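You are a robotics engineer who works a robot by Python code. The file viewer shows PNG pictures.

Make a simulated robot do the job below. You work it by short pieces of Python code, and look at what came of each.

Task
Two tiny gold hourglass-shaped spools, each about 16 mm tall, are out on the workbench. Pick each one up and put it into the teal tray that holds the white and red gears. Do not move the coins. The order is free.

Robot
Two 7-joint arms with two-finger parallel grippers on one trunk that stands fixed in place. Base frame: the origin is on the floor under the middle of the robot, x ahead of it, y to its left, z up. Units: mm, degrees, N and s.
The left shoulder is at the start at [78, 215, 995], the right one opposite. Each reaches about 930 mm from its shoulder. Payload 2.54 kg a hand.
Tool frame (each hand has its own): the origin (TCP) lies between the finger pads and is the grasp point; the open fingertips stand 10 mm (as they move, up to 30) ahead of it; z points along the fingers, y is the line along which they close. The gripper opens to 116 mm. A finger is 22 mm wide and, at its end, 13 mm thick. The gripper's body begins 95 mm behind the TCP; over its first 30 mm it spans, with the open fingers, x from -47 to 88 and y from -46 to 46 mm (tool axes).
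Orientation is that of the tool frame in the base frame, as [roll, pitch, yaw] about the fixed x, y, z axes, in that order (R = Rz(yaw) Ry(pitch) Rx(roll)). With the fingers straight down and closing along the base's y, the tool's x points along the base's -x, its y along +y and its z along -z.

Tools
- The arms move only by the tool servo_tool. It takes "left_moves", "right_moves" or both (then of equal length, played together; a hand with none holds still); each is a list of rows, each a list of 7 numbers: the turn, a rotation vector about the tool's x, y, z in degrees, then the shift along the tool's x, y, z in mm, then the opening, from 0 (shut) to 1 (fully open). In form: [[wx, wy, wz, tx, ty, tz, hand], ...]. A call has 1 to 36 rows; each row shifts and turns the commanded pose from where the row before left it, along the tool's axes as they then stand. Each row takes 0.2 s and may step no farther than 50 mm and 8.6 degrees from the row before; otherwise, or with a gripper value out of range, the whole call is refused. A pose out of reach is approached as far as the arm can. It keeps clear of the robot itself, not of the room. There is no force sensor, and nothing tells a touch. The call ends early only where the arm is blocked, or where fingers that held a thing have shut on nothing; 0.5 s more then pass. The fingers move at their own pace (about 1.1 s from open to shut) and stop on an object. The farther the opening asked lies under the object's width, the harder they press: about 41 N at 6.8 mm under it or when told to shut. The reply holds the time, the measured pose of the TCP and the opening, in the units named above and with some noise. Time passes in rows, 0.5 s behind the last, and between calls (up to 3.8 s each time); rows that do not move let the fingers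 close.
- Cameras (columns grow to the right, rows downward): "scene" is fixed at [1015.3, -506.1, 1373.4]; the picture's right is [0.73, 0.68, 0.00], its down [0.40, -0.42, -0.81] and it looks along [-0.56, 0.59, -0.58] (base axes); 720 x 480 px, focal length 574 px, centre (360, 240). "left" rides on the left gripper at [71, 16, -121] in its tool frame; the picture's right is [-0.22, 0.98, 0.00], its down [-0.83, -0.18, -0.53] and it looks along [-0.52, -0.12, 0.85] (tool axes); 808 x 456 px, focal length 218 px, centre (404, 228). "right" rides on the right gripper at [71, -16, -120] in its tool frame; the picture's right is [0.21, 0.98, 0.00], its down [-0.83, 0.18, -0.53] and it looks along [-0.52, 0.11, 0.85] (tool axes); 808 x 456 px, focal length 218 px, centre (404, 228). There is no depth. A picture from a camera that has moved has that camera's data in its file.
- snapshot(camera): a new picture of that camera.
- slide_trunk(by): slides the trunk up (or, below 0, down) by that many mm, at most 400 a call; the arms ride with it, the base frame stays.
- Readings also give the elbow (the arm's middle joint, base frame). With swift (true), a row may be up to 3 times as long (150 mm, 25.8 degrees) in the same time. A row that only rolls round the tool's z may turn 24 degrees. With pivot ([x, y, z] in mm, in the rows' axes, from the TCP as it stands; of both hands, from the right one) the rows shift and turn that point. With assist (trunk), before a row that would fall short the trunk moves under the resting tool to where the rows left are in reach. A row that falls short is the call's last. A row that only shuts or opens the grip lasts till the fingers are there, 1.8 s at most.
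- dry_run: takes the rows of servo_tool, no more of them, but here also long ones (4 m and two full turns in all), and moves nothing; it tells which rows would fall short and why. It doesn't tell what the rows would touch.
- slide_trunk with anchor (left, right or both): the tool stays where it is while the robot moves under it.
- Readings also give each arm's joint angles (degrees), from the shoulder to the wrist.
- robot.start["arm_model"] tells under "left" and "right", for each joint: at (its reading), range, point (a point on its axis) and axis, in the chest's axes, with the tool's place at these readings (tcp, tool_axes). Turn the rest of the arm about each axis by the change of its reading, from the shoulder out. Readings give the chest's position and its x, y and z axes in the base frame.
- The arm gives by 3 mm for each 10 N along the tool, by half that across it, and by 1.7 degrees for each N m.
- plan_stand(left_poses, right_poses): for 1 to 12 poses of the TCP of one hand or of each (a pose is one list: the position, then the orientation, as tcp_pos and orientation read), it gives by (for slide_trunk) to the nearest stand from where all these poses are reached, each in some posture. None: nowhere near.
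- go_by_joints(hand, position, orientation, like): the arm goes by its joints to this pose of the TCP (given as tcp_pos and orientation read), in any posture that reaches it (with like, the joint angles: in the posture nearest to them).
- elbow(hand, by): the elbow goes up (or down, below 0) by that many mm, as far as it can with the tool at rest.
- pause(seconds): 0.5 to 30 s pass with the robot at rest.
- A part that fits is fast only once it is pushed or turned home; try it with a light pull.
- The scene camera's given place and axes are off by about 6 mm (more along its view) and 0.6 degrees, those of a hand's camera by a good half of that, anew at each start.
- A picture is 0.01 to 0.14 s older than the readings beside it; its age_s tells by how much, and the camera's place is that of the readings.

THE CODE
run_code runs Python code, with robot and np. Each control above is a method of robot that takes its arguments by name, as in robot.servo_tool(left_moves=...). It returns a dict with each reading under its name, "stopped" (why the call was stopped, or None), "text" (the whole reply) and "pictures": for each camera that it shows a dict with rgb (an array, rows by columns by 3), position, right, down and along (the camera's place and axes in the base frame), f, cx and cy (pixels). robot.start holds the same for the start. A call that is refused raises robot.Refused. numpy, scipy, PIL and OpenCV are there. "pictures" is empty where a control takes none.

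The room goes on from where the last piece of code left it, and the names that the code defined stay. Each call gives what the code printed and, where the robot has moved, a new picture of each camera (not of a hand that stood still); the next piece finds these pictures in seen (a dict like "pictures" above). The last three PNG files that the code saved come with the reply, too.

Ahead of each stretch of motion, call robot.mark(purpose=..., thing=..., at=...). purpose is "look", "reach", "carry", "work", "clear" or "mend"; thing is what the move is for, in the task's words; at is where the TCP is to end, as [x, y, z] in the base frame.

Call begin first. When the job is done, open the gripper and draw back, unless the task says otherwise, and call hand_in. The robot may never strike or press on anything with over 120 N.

Request:
begin()

```text
The code runs in /workdir/runs/start0.
t: 0.0
left_tcp_pos: [501.3, 175.8, 1030.7]
left_orientation: [-180.0, 0.1, -179.9]
left_grip_width: 116.1
left_joint angles: [118.8, 41.2, -84.7, 93.0, 114.4, -112.1, 57.8]
left_elbow: [318.8, 429.4, 1130.8]
right_tcp_pos: [416.5, -241.1, 1025.0]
right_orientation: [180.0, 0.0, 180.0]
right_grip_width: 116.0
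right_joint angles: [-16.2, 132.5, 43.7, 109.5, -45.0, 93.1, -136.6]
right_elbow: [162.0, -464.6, 1230.0]
trunk travel left (down, up): [-232.0, 58.0]
chest position: [48.0, 0.1, 995.0]
chest axes: [[1.0, -0.0002, 0.0], [0.0002, 1.0, 0.0], [0.0, 0.0, 1.0]]
at 0 s; pictures: scene, right, left
```

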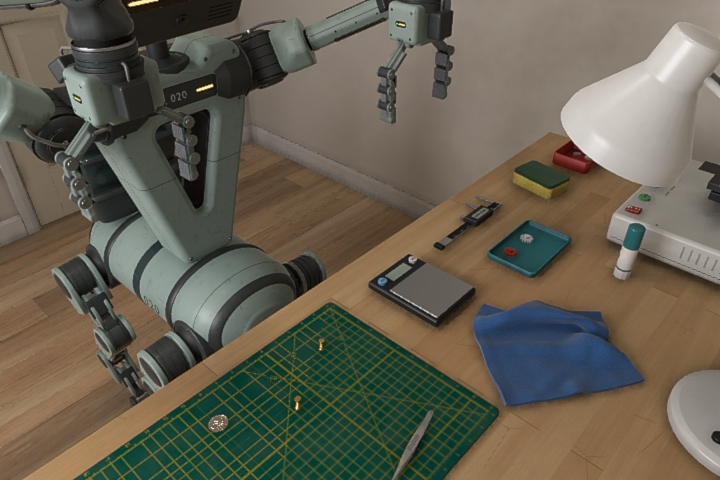

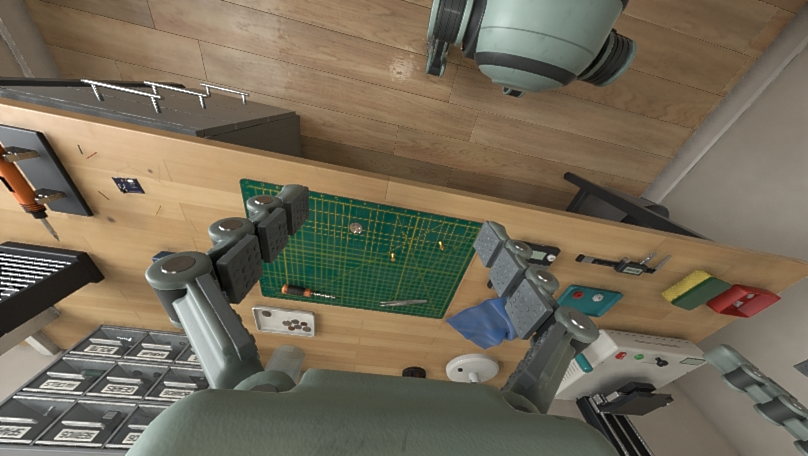

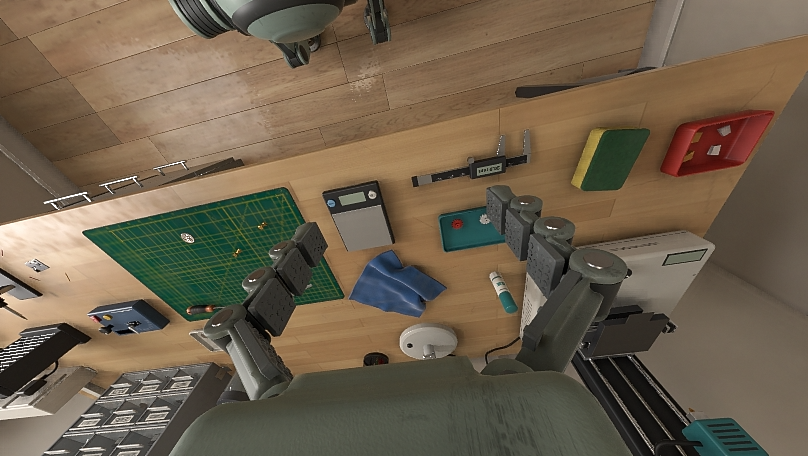

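```python
from PIL import Image
import cv2
S=robot.start
print(S.keys())
P0=S['pictures']
for k,p in P0.items():
    print(k,{a:(np.round(b,4).tolist() if not isinstance(b,str) else b) for a,b in p.items() if a!='rgb'})
print(S['arm_model'])
def crop(p,x0,y0,x1,y1,s,name):
    im=Image.fromarray(np.asarray(p['rgb']).astype(np.uint8)).crop((x0,y0,x1,y1)).resize(((x1-x0)*s,(y1-y0)*s),Image.BICUBIC)
    im.save(name)
crop(P0['scene'],190,310,370,450,6,'a.png')
crop(P0['right'],330,200,470,290,8,'b.png')
crop(P0['left'],165,200,305,290,8,'c.png')
```

```text
dict_keys(['stopped', 'text', 't', 'left_tcp_pos', 'left_orientation', 'left_grip_width', 'left_joint angles', 'left_elbow', 'right_tcp_pos', 'right_orientation', 'right_grip_width', 'right_joint angles', 'right_elbow', 'trunk travel left (down, up)', 'chest position', 'chest axes', 'pictures', 'arm_model'])
scene {'position': [1015.3, -506.1, 1373.4], 'right': [0.731, 0.6824, 0.0], 'down': [0.3965, -0.4248, -0.8138], 'along': [-0.5553, 0.5949, -0.5811], 'f': 574.1, 'cx': 360.0, 'cy': 240.0, 'age_s': 0.122}
right {'position': [344.7, -258.0, 1147.9], 'right': [-0.2137, 0.9769, -0.0017], 'down': [0.8255, 0.1814, 0.5346], 'along': [0.5225, 0.1128, -0.8451], 'f': 217.8, 'cx': 404.0, 'cy': 228.0, 'age_s': 0.108}
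left {'position': [431.1, 192.3, 1149.9], 'right': [0.2133, 0.977, -0.0005], 'down': [0.8261, -0.1802, 0.534], 'along': [0.5217, -0.1142, -0.8455], 'f': 217.8, 'cx': 404.0, 'cy': 228.0, 'age_s': 0.102}
{'left': {'at': [118.83, 41.18, -84.71, 92.97, 114.45, -112.14, 57.77], 'range': [[-66.0, 170.0], [-23.0, 147.0], [-147.0, 147.0], [2.0, 144.0], [-164.0, 164.0], [-115.0, 115.0], [-172.0, 172.0]], 'point': [[30.0, 150.6, 0.0], [30.0, 215.0, 0.0], [99.2, 284.1, 38.1], [271.4, 430.5, 135.0], [338.9, 357.7, 183.7], [453.4, 176.8, 271.0], [453.4, 176.7, 216.0]], 'axis': [[0.0, -1.0, 0.0], [-0.4823, 0.0, 0.876], [-0.6593, -0.6585, -0.363], [0.5334, -0.0694, -0.843], [-0.495, 0.7826, -0.3776], [-0.8452, -0.5345, 0.0002], [-0.0003, 0.0008, 1.0]], 'slides': [False, False, False, False, False, False, False], 'tcp': [453.4, 176.6, 36.0], 'tool_axes': [[-1.0, -0.0015, -0.0003], [-0.0015, 1.0, -0.0008], [0.0003, -0.0008, -1.0]]}, 'right': {'at': [-16.2, 132.46, 43.67, 109.49, -44.95, 93.09, -136.56], 'range': [[-66.0, 170.0], [-23.0, 147.0], [-147.0, 147.0], [2.0, 144.0], [-164.0, 164.0], [-115.0, 115.0], [-172.0, 172.0]], 'point': [[30.0, -150.6, 0.0], [30.0, -215.0, 0.0], [49.8, -292.5, 68.1], [112.7, -463.9, 232.6], [200.8, -400.1, 252.7], [368.6, -241.6, 265.3], [368.7, -241.6, 210.3]], 'axis': [[0.0, -1.0, 0.0], [-0.9603, 0.0, 0.279], [0.1884, -0.7378, 0.6482], [-0.5141, 0.4883, 0.7051], [0.726, 0.6856, 0.0545], [-0.6866, 0.7271, -0.0004], [0.0007, 0.0001, -1.0]], 'slides': [False, False, False, False, False, False, False], 'tcp': [368.8, -241.6, 30.3], 'tool_axes': [[-1.0, 0.0014, -0.0007], [0.0014, 1.0, 0.0001], [0.0007, 0.0001, -1.0]]}}
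at 0 s; pictures: a.png, b.png, c.png
```

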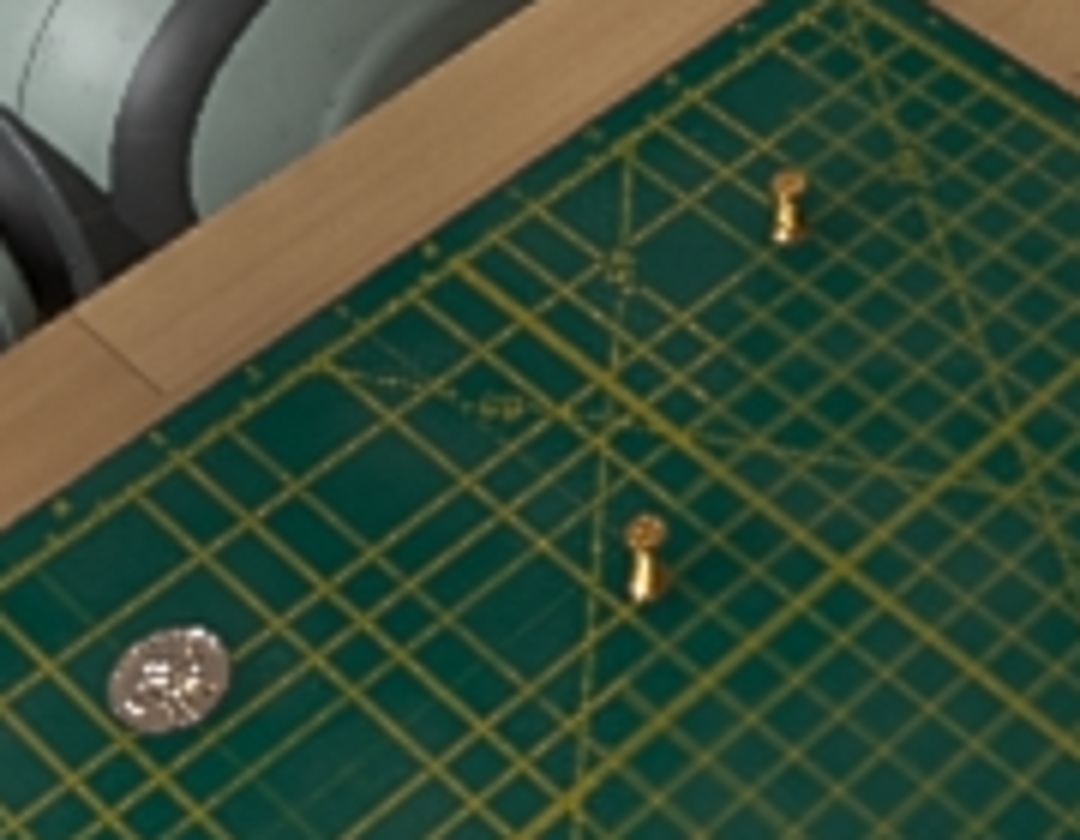

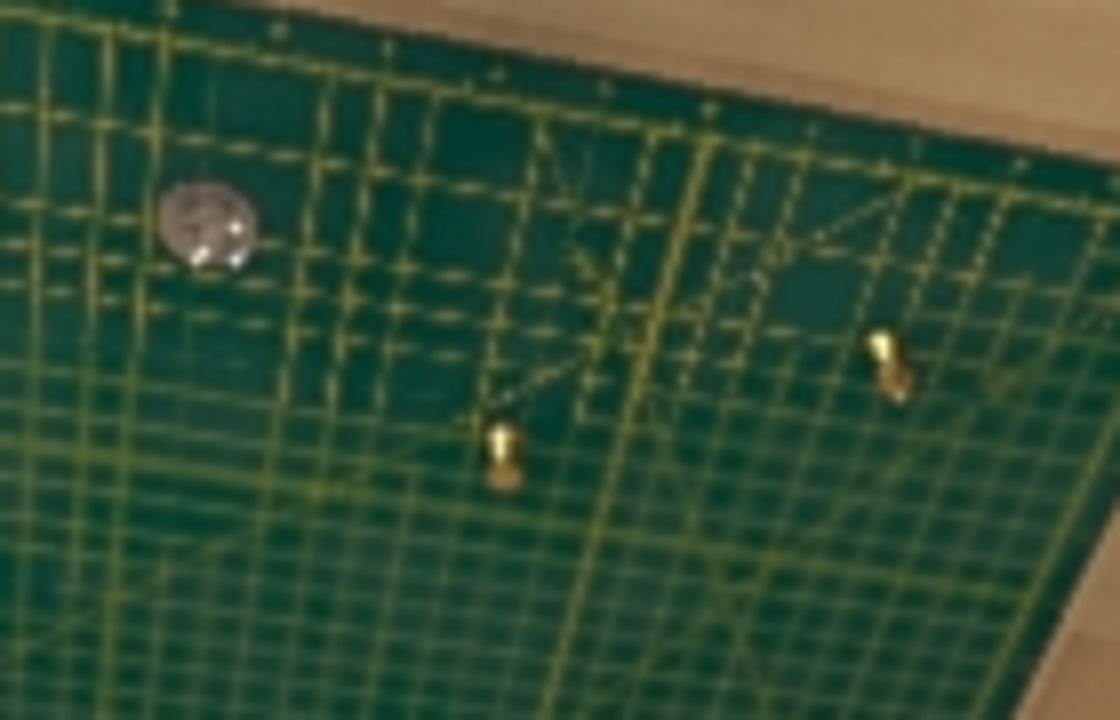

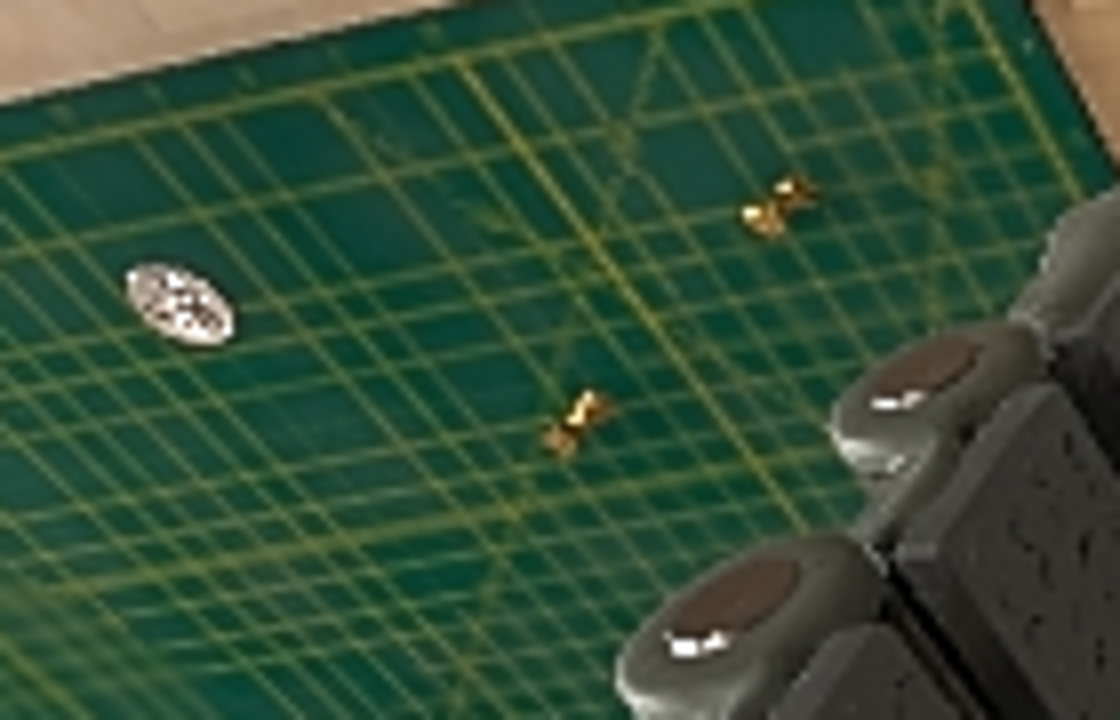

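```python
def ray(p,u,v):
    d=np.array(p['along'])+np.array(p['right'])*(u-p['cx'])/p['f']+np.array(p['down'])*(v-p['cy'])/p['f']
    return np.array(p['position'],float),d/np.linalg.norm(d)
def proj(p,X):
    d=np.array(X,float)-np.array(p['position'])
    z=d@np.array(p['along'])
    return np.array([p['cx']+p['f']*(d@np.array(p['right']))/z,p['cy']+p['f']*(d@np.array(p['down']))/z])
def tri(obs):
    A=np.zeros((3,3));b=np.zeros(3)
    for p,u,v in obs:
        o,d=ray(p,u,v);M=np.eye(3)-np.outer(d,d);A+=M;b+=M@o
    X=np.linalg.solve(A,b)
    res=[]
    for p,u,v in obs:
        o,d=ray(p,u,v);res.append(np.linalg.norm(np.cross(X-o,d)))
    return np.round(X,1),np.round(res,1)
def onz(p,u,v,z):
    o,d=ray(p,u,v);return np.round(o+d*(z-o[2])/d[2],1)
s,r,l=P0['scene'],P0['right'],P0['left']
pts={
'Atop':[(s,190+647/6,310+532/6),(r,330+505/8,200+478/8),(l,165+560/8,200+441/8)],
'Abase':[(s,190+645/6,310+588/6),(r,330+502/8,200+437/8),(l,165+593/8,200+408/8)],
'Btop':[(s,190+789/6,310+184/6),(r,330+897/8,200+387/8),(l,165+762/8,200+221/8)],
'Bbase':[(s,190+786/6,310+231/6),(r,330+882/8,200+345/8),(l,165+796/8,200+194/8)],
'coin':[(s,190+169/6,310+679/6),(r,330+208/8,200+226/8),(l,165+181/8,200+304/8)],
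'redgear':[(s,510,252),(r,576,296),(l,458.5,224)],
'whitegear':[(s,527,238.5),(r,598,297.5),(l,485,219)],
}
for k,o in pts.items(): print(k,*tri(o), tri(o[:2])[0], tri(o[1:])[0], tri(o[::2])[0])
crop(P0['scene'],460,190,660,310,6,'a.png')
crop(P0['right'],520,240,680,340,7,'b.png')
crop(P0['left'],400,160,560,280,7,'c.png')
```

```text
Atop [ 641.  -216.6  796.7] [1.4 2.2 2.1] [ 641.4 -217.7  799.2] [ 642.1 -216.3  795.8] [ 639.6 -216.1  795.2]
Abase [ 641.3 -218.4  780.9] [1.6 1.6 1.6] [ 641.3 -219.4  782.8] [ 642.4 -218.   780.1] [ 640.4 -218.3  779.7]
Btop [ 590.4 -126.3  796.9] [2.  2.1 1.6] [ 590.6 -127.6  799. ] [ 591.1 -125.3  796.8] [ 589.3 -126.5  795.4]
Bbase [ 590.4 -127.6  781.5] [2.3 0.9 2. ] [ 589.7 -129.1  783.4] [ 592.  -126.9  780. ] [ 589.8 -127.5  780.9]
coin [ 588.6 -301.4  782.5] [1.5 2.7 2.7] [ 589.4 -302.3  785.6] [ 590.1 -301.9  780.6] [ 586.9 -300.7  780.7]
redgear [668.4 245.7 786.2] [3.  3.1 3.4] [667.8 239.6 789.2] [673.9 249.9 780.7] [666.7 247.2 786.5]
whitegear [666.4 300.1 786. ] [0.2 2.3 2.2] [665.4 302.6 783.9] [665.9 299.8 786.5] [667.5 299.1 787.3]
at 0 s; pictures: a.png, b.png, c.png
```

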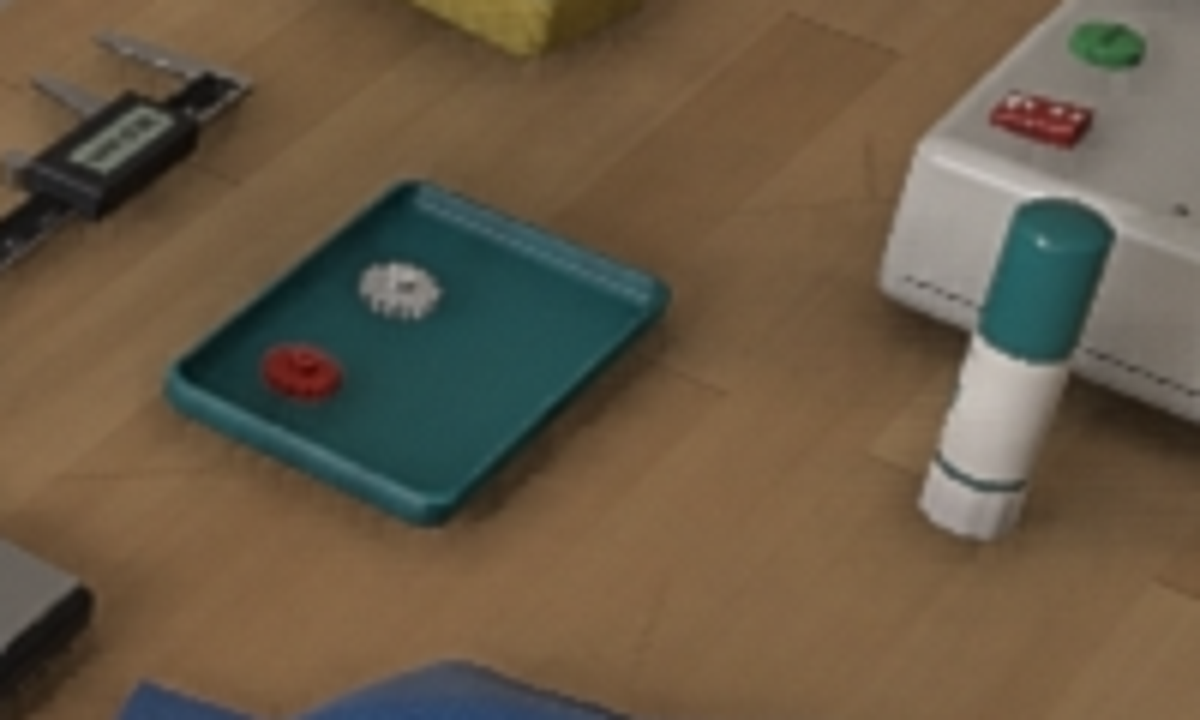

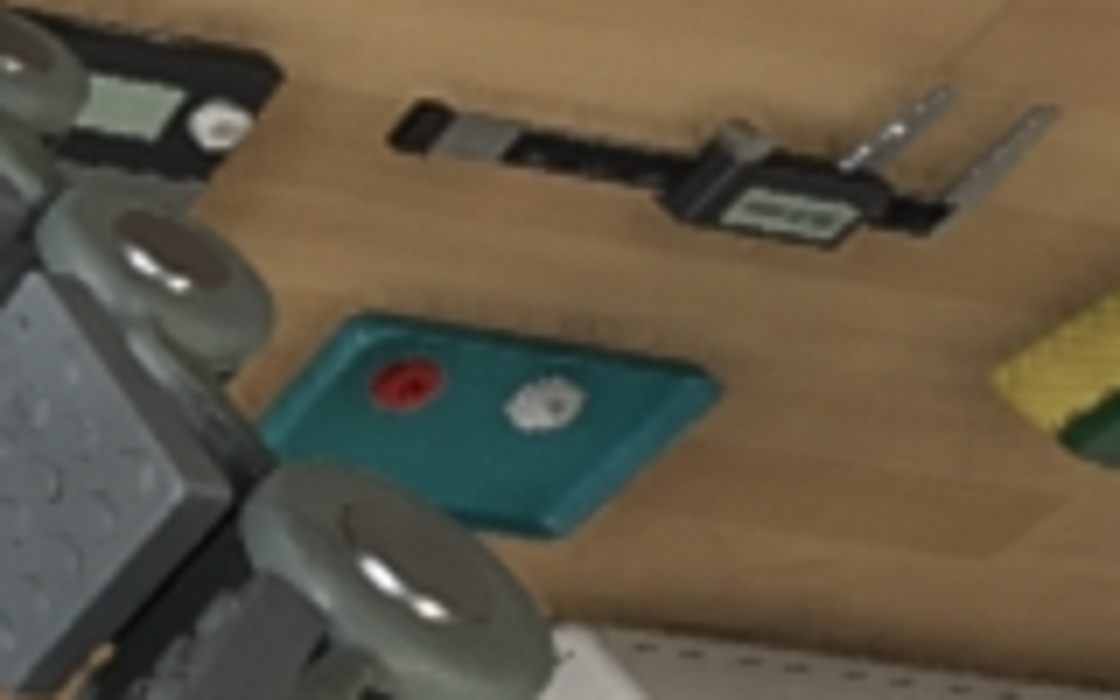

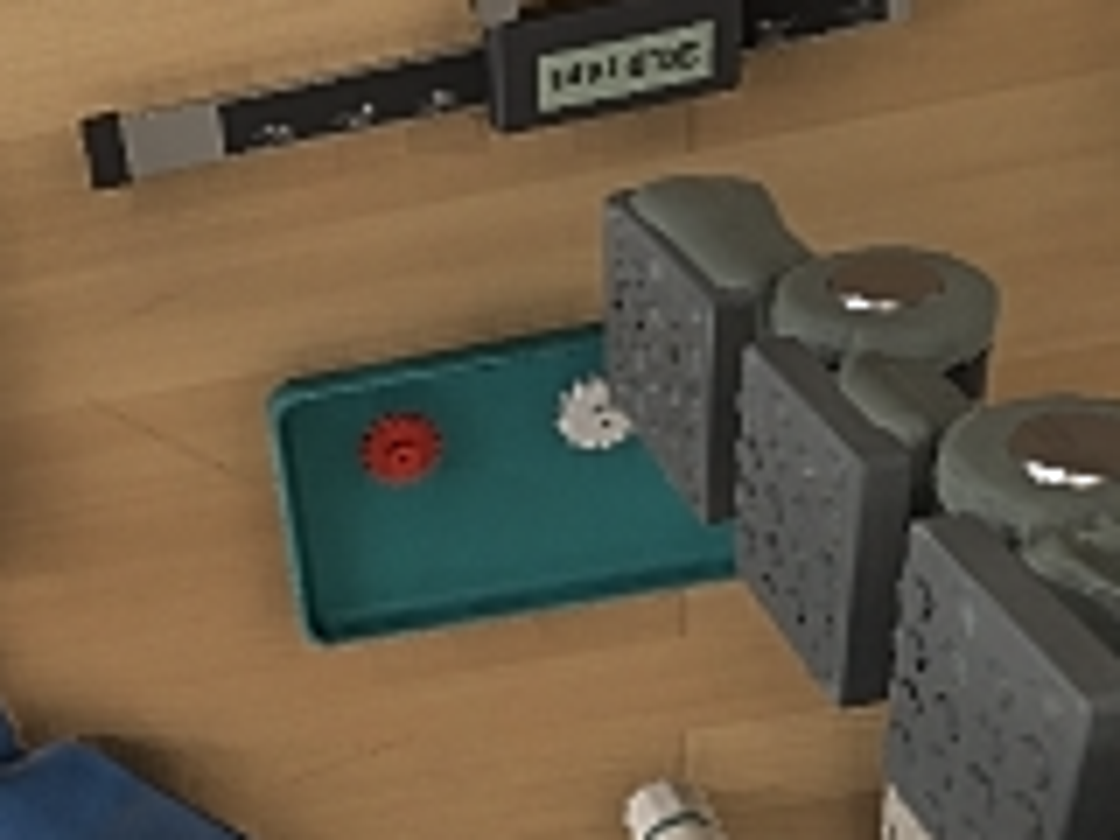

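```python
tp={
'c_near_right':[(s,460+172/6,190+378/6),(r,520+357/7,240+322/7),(l,400+275/7,160+400/7)],
'c_near_left':[(s,460+410/6,190+182/6),(r,520+718/7,240+384/7)],
'c_far_left':[(s,460+665/6,190+285/6),(r,520+560/7,240+535/7)],
'c_far_right':[(s,460+432/6,190+503/6),(l,400+315/7,160+642/7)],
'red':[(s,460+303/6,190+371/6),(r,520+407/7,240+384/7),(l,400+401/7,160+449/7)],
'white':[(s,460+400/6,190+289/6),(r,520+546/7,240+404/7),(l,400+595/7,160+415/7)],
}
for k,o in tp.items(): print(k,*tri(o))
print('lamp base',onz(l,428,341,795),onz(r,472,368,795))
print('glue',onz(s,622,275,780),tri([(s,636.5,227),(l,511,309)]))
o,d=ray(s,625,140)
for t in range(400,1300,100): print(t,np.round(o+d*t))
crop(P0['scene'],520,0,720,480,3,'a.png')
crop(P0['right'],400,280,808,456,3,'b.png')
crop(P0['left'],330,220,808,456,3,'c.png')
```

```text
c_near_right [643.4 213.3 787.1] [2. 3. 2.]
c_near_left [640.9 348.6 788.4] [0.8 0.8]
c_far_left [723.8 349.6 789.5] [0.5 0.5]
c_far_right [726.2 213.7 790.8] [2.1 2.1]
red [666.7 246.  786.4] [0.9 1.1 1.9]
white [666.2 299.5 786.9] [0.2 2.2 2.3]
lamp base [1039.   129.9  795. ] [1038.1  117.7  795. ]
glue [829.5 322.2 780. ] (array([827.5, 319.2, 875.4]), array([0.3, 0.3]))
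400 [ 912. -153. 1216.]
500 [ 887.  -65. 1176.]
600 [ 861.   23. 1137.]
700 [ 835.  112. 1098.]
800 [ 809.  200. 1058.]
900 [ 784.  288. 1019.]
1000 [758. 376. 979.]
1100 [732. 464. 940.]
1200 [707. 553. 901.]
at 0 s; pictures: a.png, b.png, c.png
```

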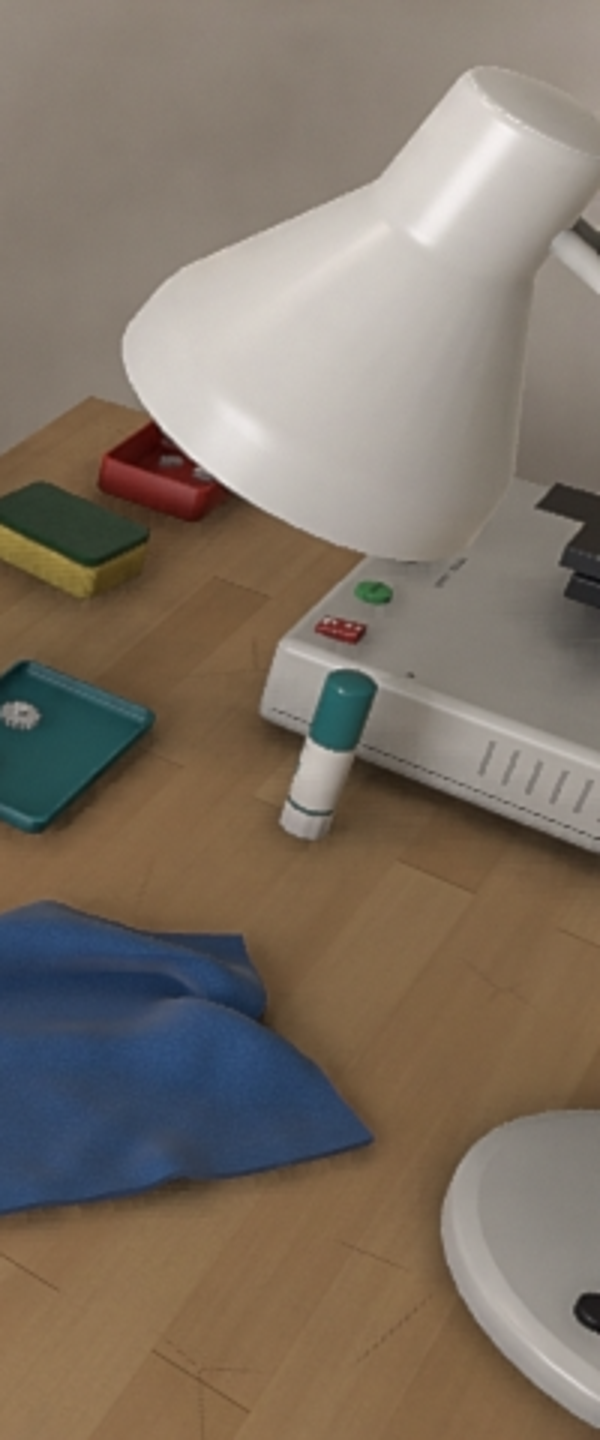

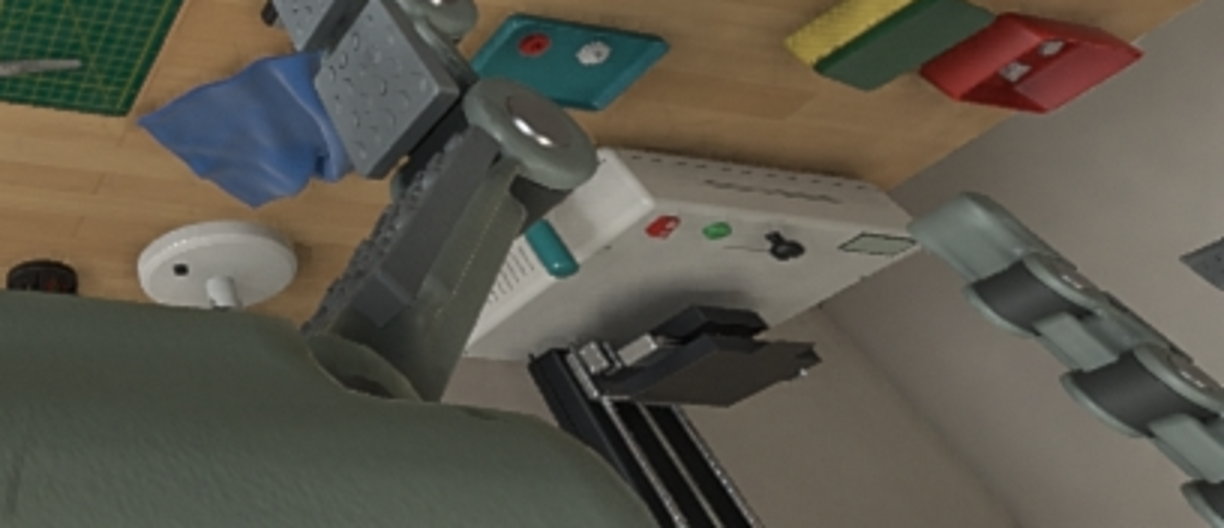

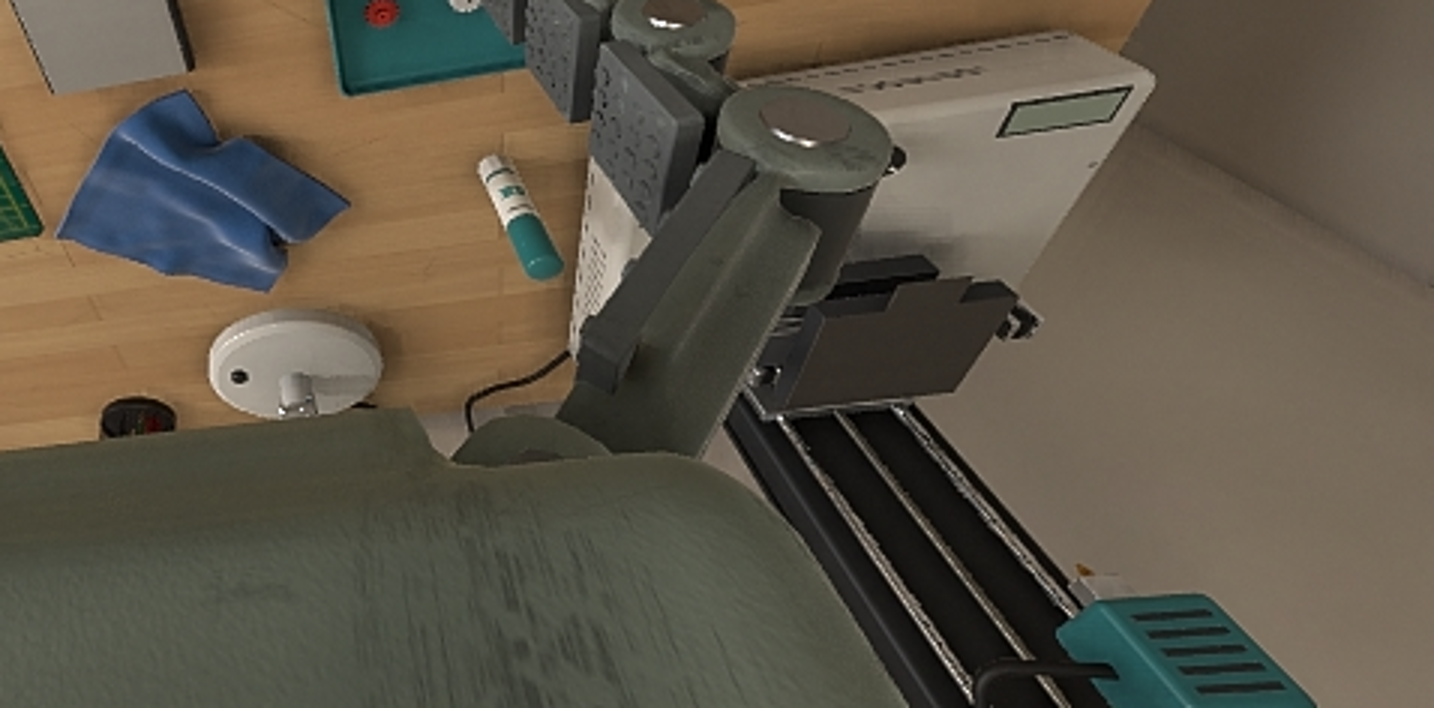

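```python
from scipy.spatial.transform import Rotation as Rot, Slerp
from PIL import ImageDraw
R0=np.array([[-1,0,0],[0,1,0],[0,0,-1.]])
def Rt(yaw,lean=0): return Rot.from_euler('z',yaw,degrees=True).as_matrix()@Rot.from_euler('y',-lean,degrees=True).as_matrix()@R0
def Rof(o): return Rot.from_euler('xyz',o,degrees=True).as_matrix()
def rows_from(p,R,poses):
    rows=[];p=np.array(p,float)
    for q,Q,g in poses:
        q=np.array(q,float)
        w=Rot.from_matrix(R.T@Q).as_rotvec(degrees=True);t=R.T@(q-p)
        rows.append([*map(float,w),*map(float,t),float(np.clip(g/116,0,1))]);p=q;R=Q
    return rows
p=np.array(S['left_tcp_pos']);R=Rof(S['left_orientation'])
for lean in (6,10,14):
    poses=[((590,-127,880),Rt(-38),35),((590,-127,813),Rt(-38),35),((590,-127,870),Rt(-38),35),((700,305,870),Rt(0),35),((700,305,813),Rt(0),35),((700,305,870),Rt(0),35),((620,30,880),Rt(-20,lean/2),35),((635,-212,865),Rt(-38,lean),35),((636,-213,813),Rt(-38,lean),35),((635,-212,865),Rt(-38,lean),35),((695,260,870),Rt(0,lean),35),((695,260,813),Rt(0,lean),35)]
    d=robot.dry_run(left_moves=rows_from(p,R,poses))
    print(lean,d['text'])
def overlay(pic,ptsl,box,sc,name):
    x0,y0,x1,y1=box
    im=Image.fromarray(np.asarray(pic['rgb']).astype(np.uint8)).crop(box).resize(((x1-x0)*sc,(y1-y0)*sc),Image.BICUBIC)
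    dr=ImageDraw.Draw(im)
    for X,c in ptsl:
        u,v=proj(pic,X);u=(u-x0)*sc;v=(v-y0)*sc
        dr.ellipse((u-3,v-3,u+3,v+3),outline=c)
    im.save(name)
tips=[(p+R@np.array([x,y,10]),'red') for x in(-11,11) for y in (-58,58,-71,71)]
overlay(l,tips,(270,160,570,300),5,'a.png')
overlay(s,tips,(350,10,480,140),7,'b.png')
```

```text
6 left hand would fall short: row 10 (row 10: joint 2 at its end (1 is at the shoulder); short by 9.0 mm and 0.0 degrees; another posture of the arm reaches the last pose; with assist the robot looks for a place from which the rows are in reach)
10 every row is in reach
14 every row is in reach
at 0 s; pictures: scene, a.png, b.png
```

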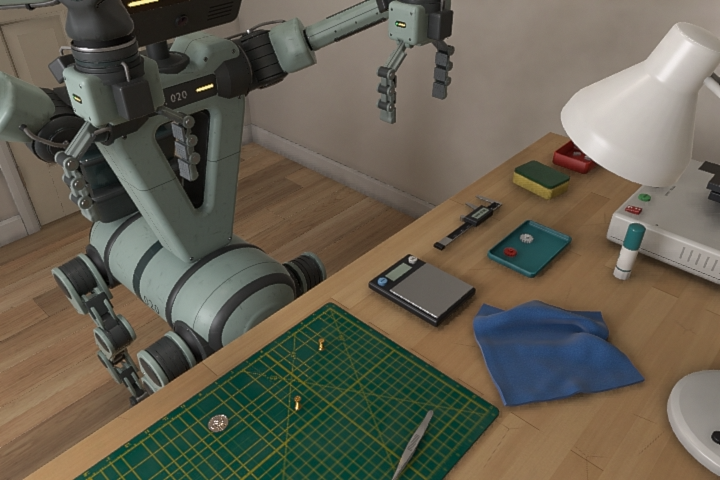

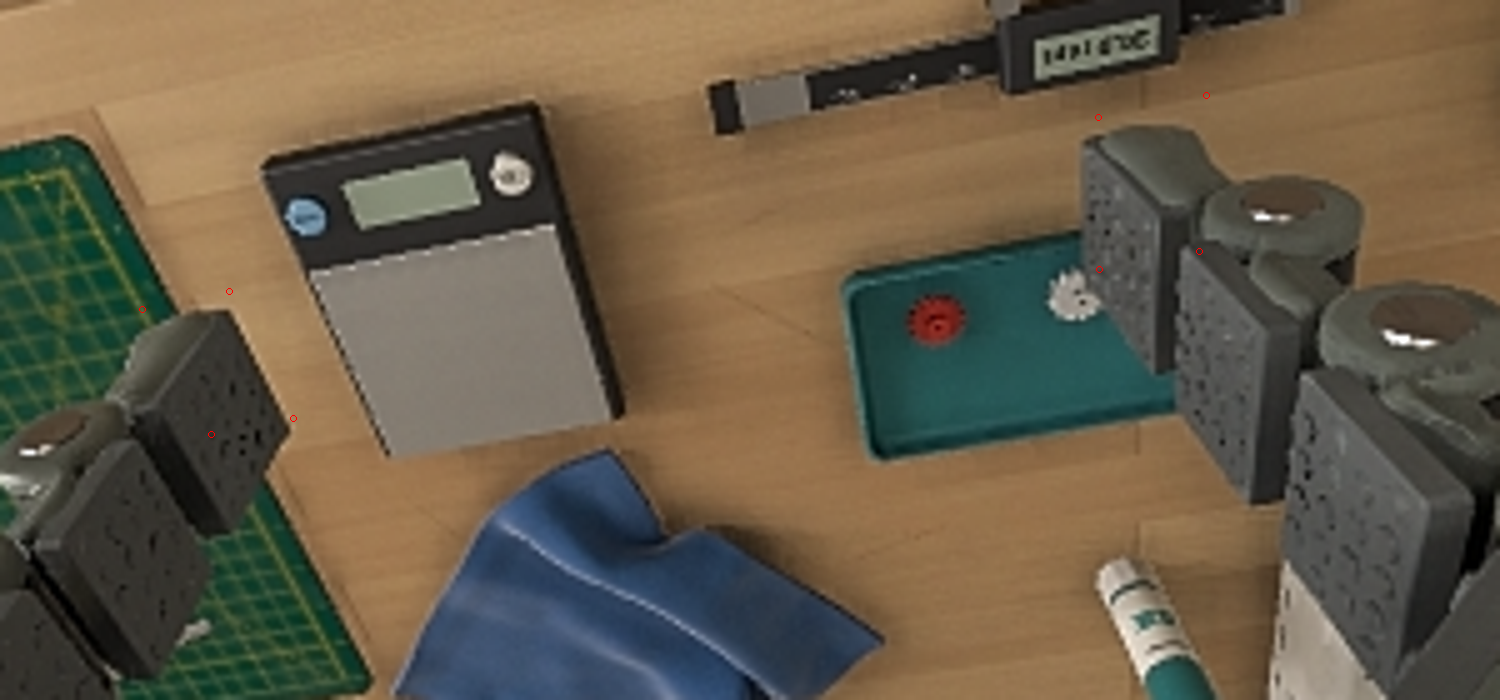

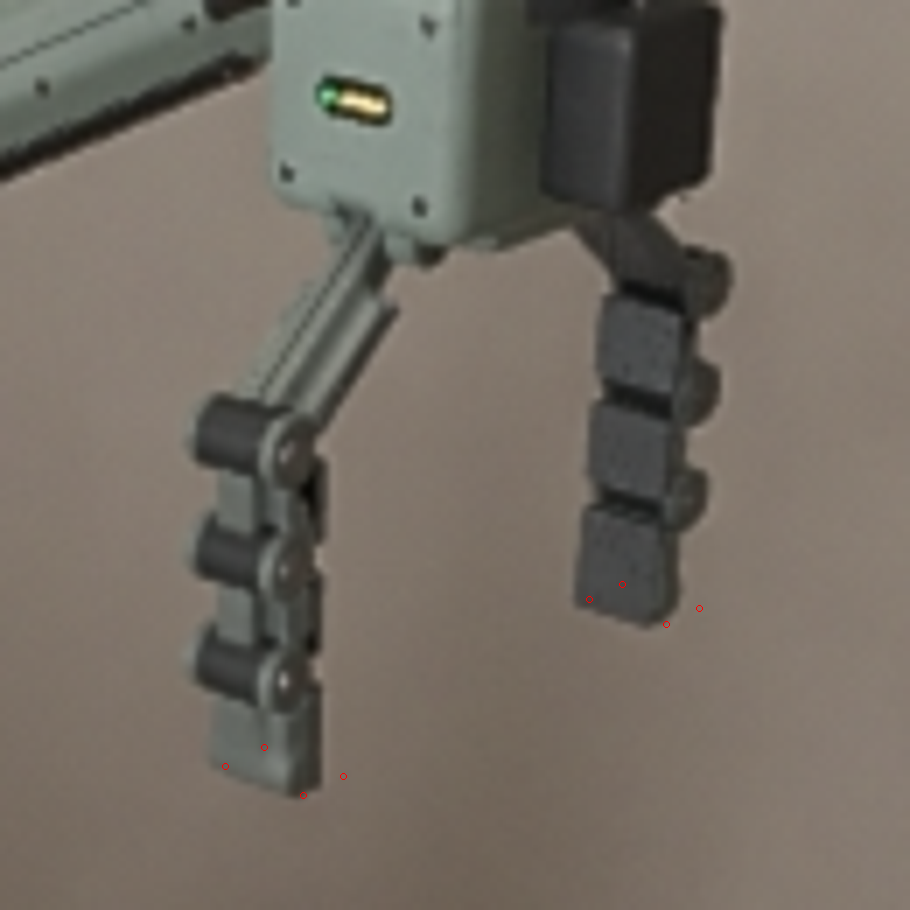

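```python
def bez(C,t):
    C=[np.array(c,float) for c in C]
    while len(C)>1: C=[a*(1-t)+b*t for a,b in zip(C[:-1],C[1:])]
    return C[0]
def sm(x): x=np.clip(x,0,1);return x*x*(3-2*x)
def path(C,Ra,Rb,ga,gb,n,rot=(0,1),gr=(0,1)):
    ts=np.linspace(0,1,400);Q=np.array([bez(C,t) for t in ts]);L=np.r_[0,np.cumsum(np.linalg.norm(np.diff(Q,axis=0),axis=1))]
    sl=Slerp([0,1],Rot.from_matrix([Ra,Rb]));out=[]
    for i in range(1,n+1):
        x=i/n;q=bez(C,np.interp(sm(x)*L[-1],L,ts))
        out.append((q,sl(sm((x-rot[0])/(rot[1]-rot[0]))).as_matrix(),ga+(gb-ga)*np.clip((x-gr[0])/(gr[1]-gr[0]),0,1)))
    return out
def show(d):
    for k in ('stopped','t','left_tcp_pos','left_orientation','left_grip_width','left_joint angles','left_elbow','chest position'): print(k,d.get(k))
cp,cR=p.copy(),R.copy()
def play(poses):
    global cp,cR,last
    rows=rows_from(cp,cR,poses);a=np.array(rows)
    print('max step',np.linalg.norm(a[:,3:6],axis=1).max().round(1),np.linalg.norm(a[:,:3],axis=1).max().round(1))
    last=robot.servo_tool(left_moves=rows);cp=np.array(poses[-1][0],float);cR=poses[-1][1];show(last);return last
tgt=np.array([590,-127,852.])
robot.mark(purpose='reach',thing='the nearer gold spool',at=[590,-127,813])
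d1=play(path([cp,(560,40,975),tgt+[0,0,85],tgt],cR,Rt(-38),116,30,13,rot=(0,0.9),gr=(0,0.7)))
```

```text
max step 43.6 4.9
stopped None
t 3.1
left_tcp_pos [590.8, -126.4, 852.8]
left_orientation [-179.9, -0.2, 142.1]
left_grip_width 30.2
left_joint angles [104.6, -4.9, -97.7, 58.0, 107.2, -90.3, 24.0]
left_elbow [414.8, 165.0, 1075.3]
chest position [48.0, 0.2, 994.8]
at 3 s; pictures: scene, left
```

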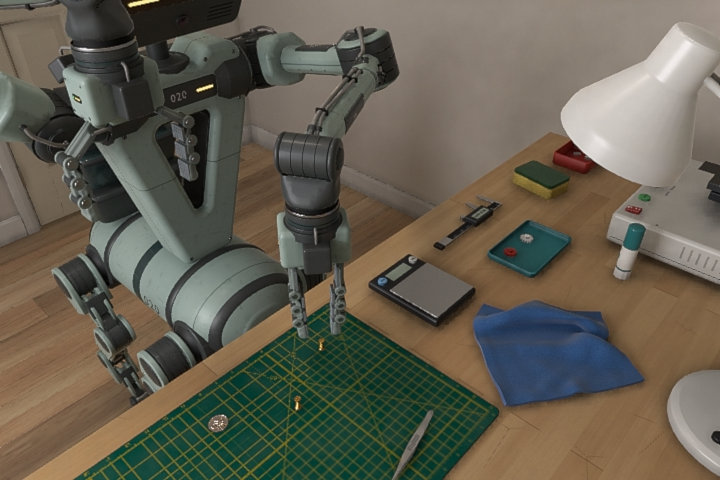

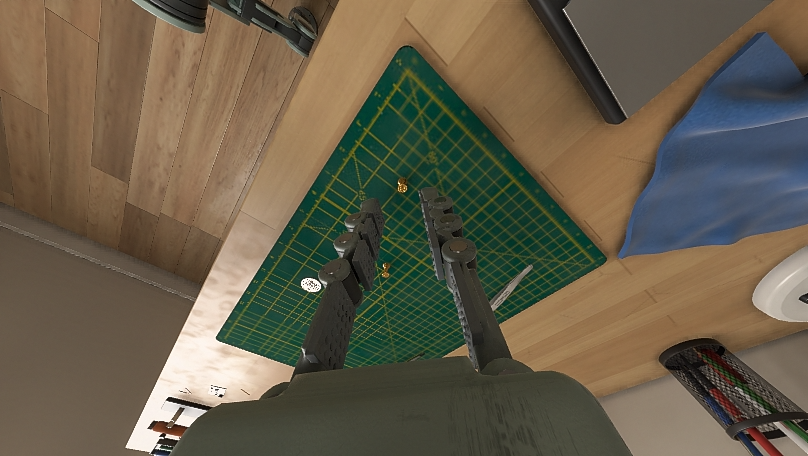

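```python
P1=dict(seen);p1=np.array(d1['left_tcp_pos']);R1=Rof(d1['left_orientation'])
print(P1['left']['position'],R1.T@(np.array(P1['left']['position'])-p1))
tips=[(p1+R1@np.array([x,y,30]),'red') for x in(-11,11) for y in (-15,15)]
sp=[((590.4,-127,797),'cyan'),((590.4,-127,781),'cyan'),((641,-217,797),'cyan'),((641,-217,781),'cyan')]
overlay(P1['left'],tips+sp,(345,160,455,290),9,'a.png')
overlay(P1['scene'],tips+sp,(275,290,365,370),12,'b.png')
```

```text
[544.9 -69.  971.9] [  71.89423109   16.89027788 -118.87942652]
at 3 s; pictures: a.png, b.png
```

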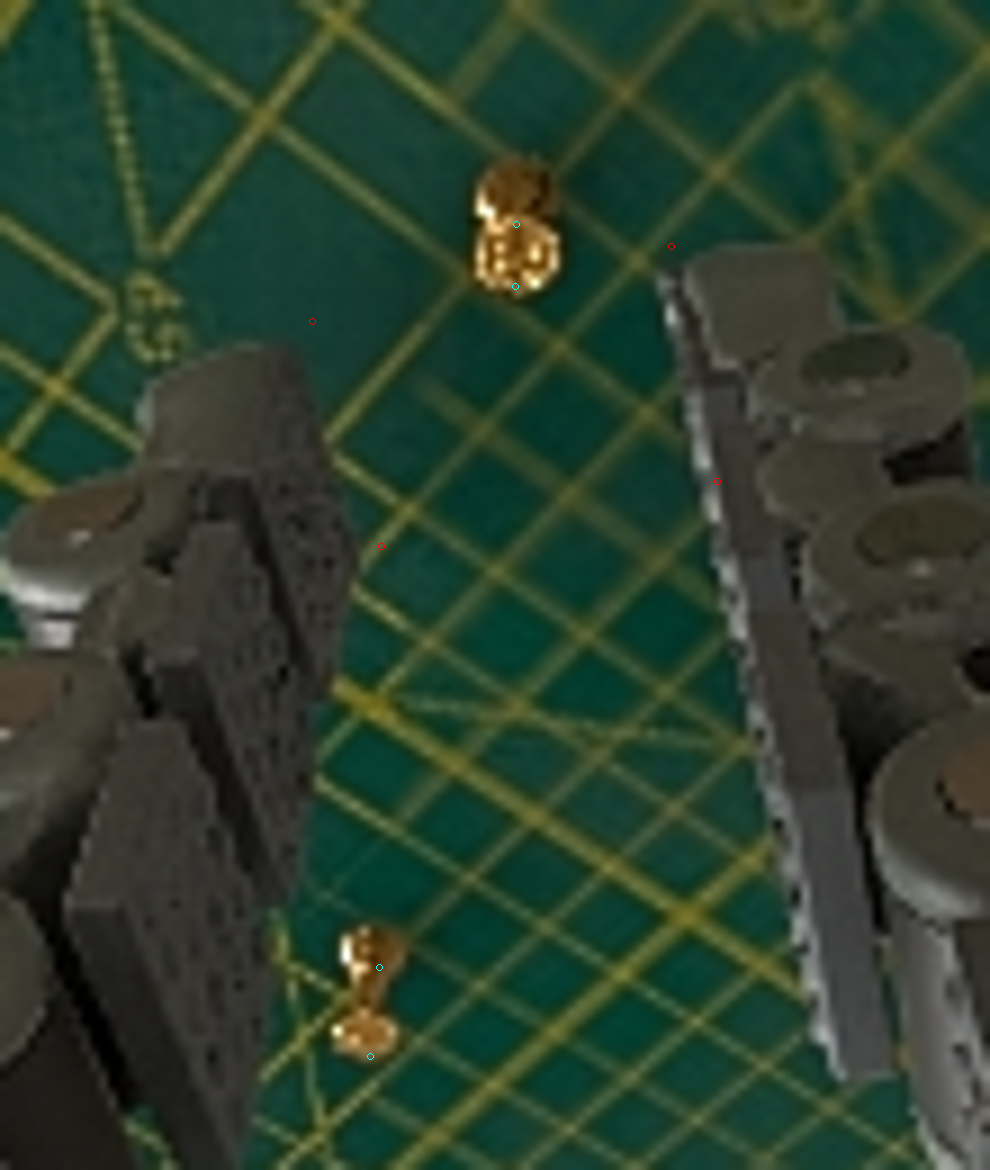

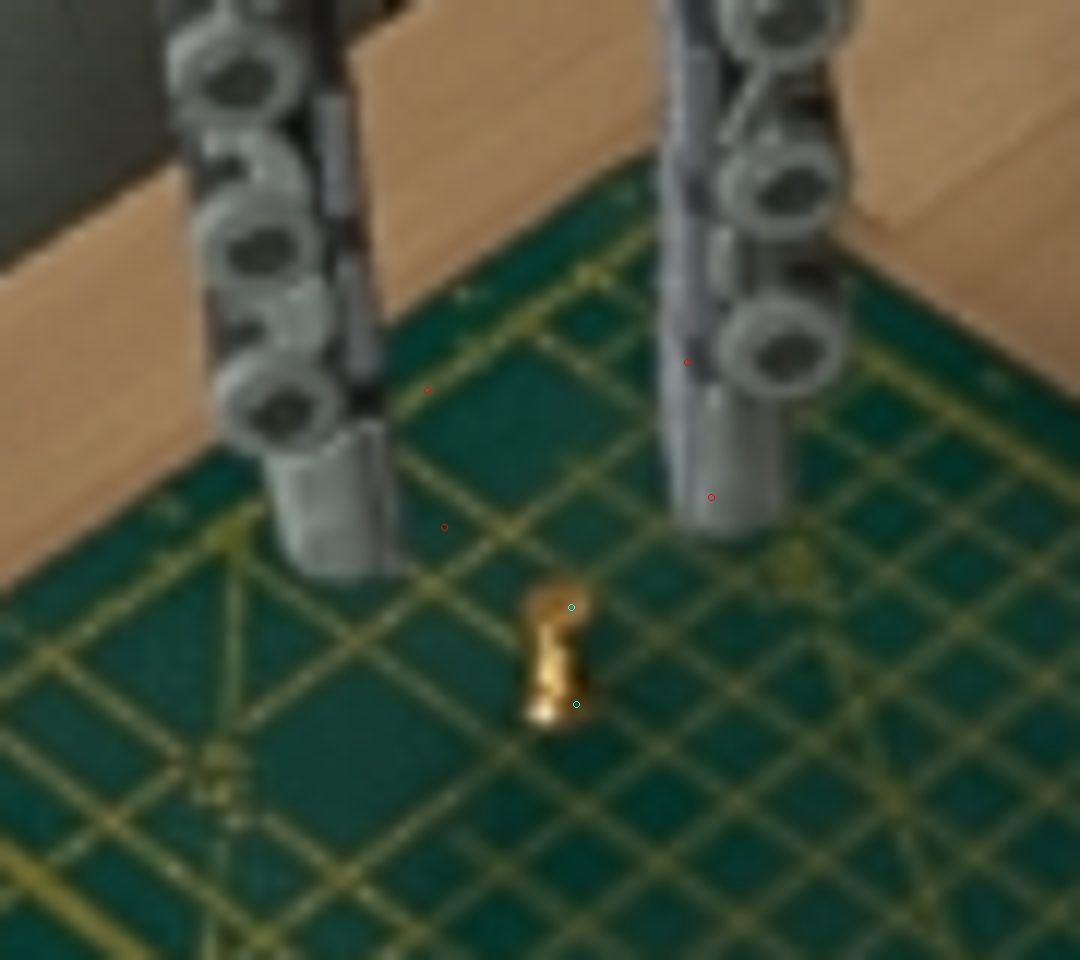

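```python
def projN(pic,X):
    d=X-np.array(pic['position']);z=d@np.array(pic['along'])
    return pic['cx']+pic['f']*(d@np.array(pic['right']))/z,pic['cy']+pic['f']*(d@np.array(pic['down']))/z
def rect(pic,xr,yr,z,res=0.5):
    xs=np.arange(xr[0],xr[1],res);ys=np.arange(yr[0],yr[1],res)
    Y,X=np.meshgrid(ys,xs);Q=np.stack([X,Y,np.full_like(X,z)],-1)
    u,v=projN(pic,Q)
    return cv2.remap(np.asarray(pic['rgb']).astype(np.uint8),(u-0.5).astype(np.float32),(v-0.5).astype(np.float32),cv2.INTER_CUBIC)
ims=[rect(q,(500,830),(-400,-20),781) for q in (s,r,l,P1['left'])]
Image.fromarray(np.vstack([np.hstack(ims[:2]),np.hstack(ims[2:])])).save('a.png')
```

```text
at 3 s; pictures: a.png
```

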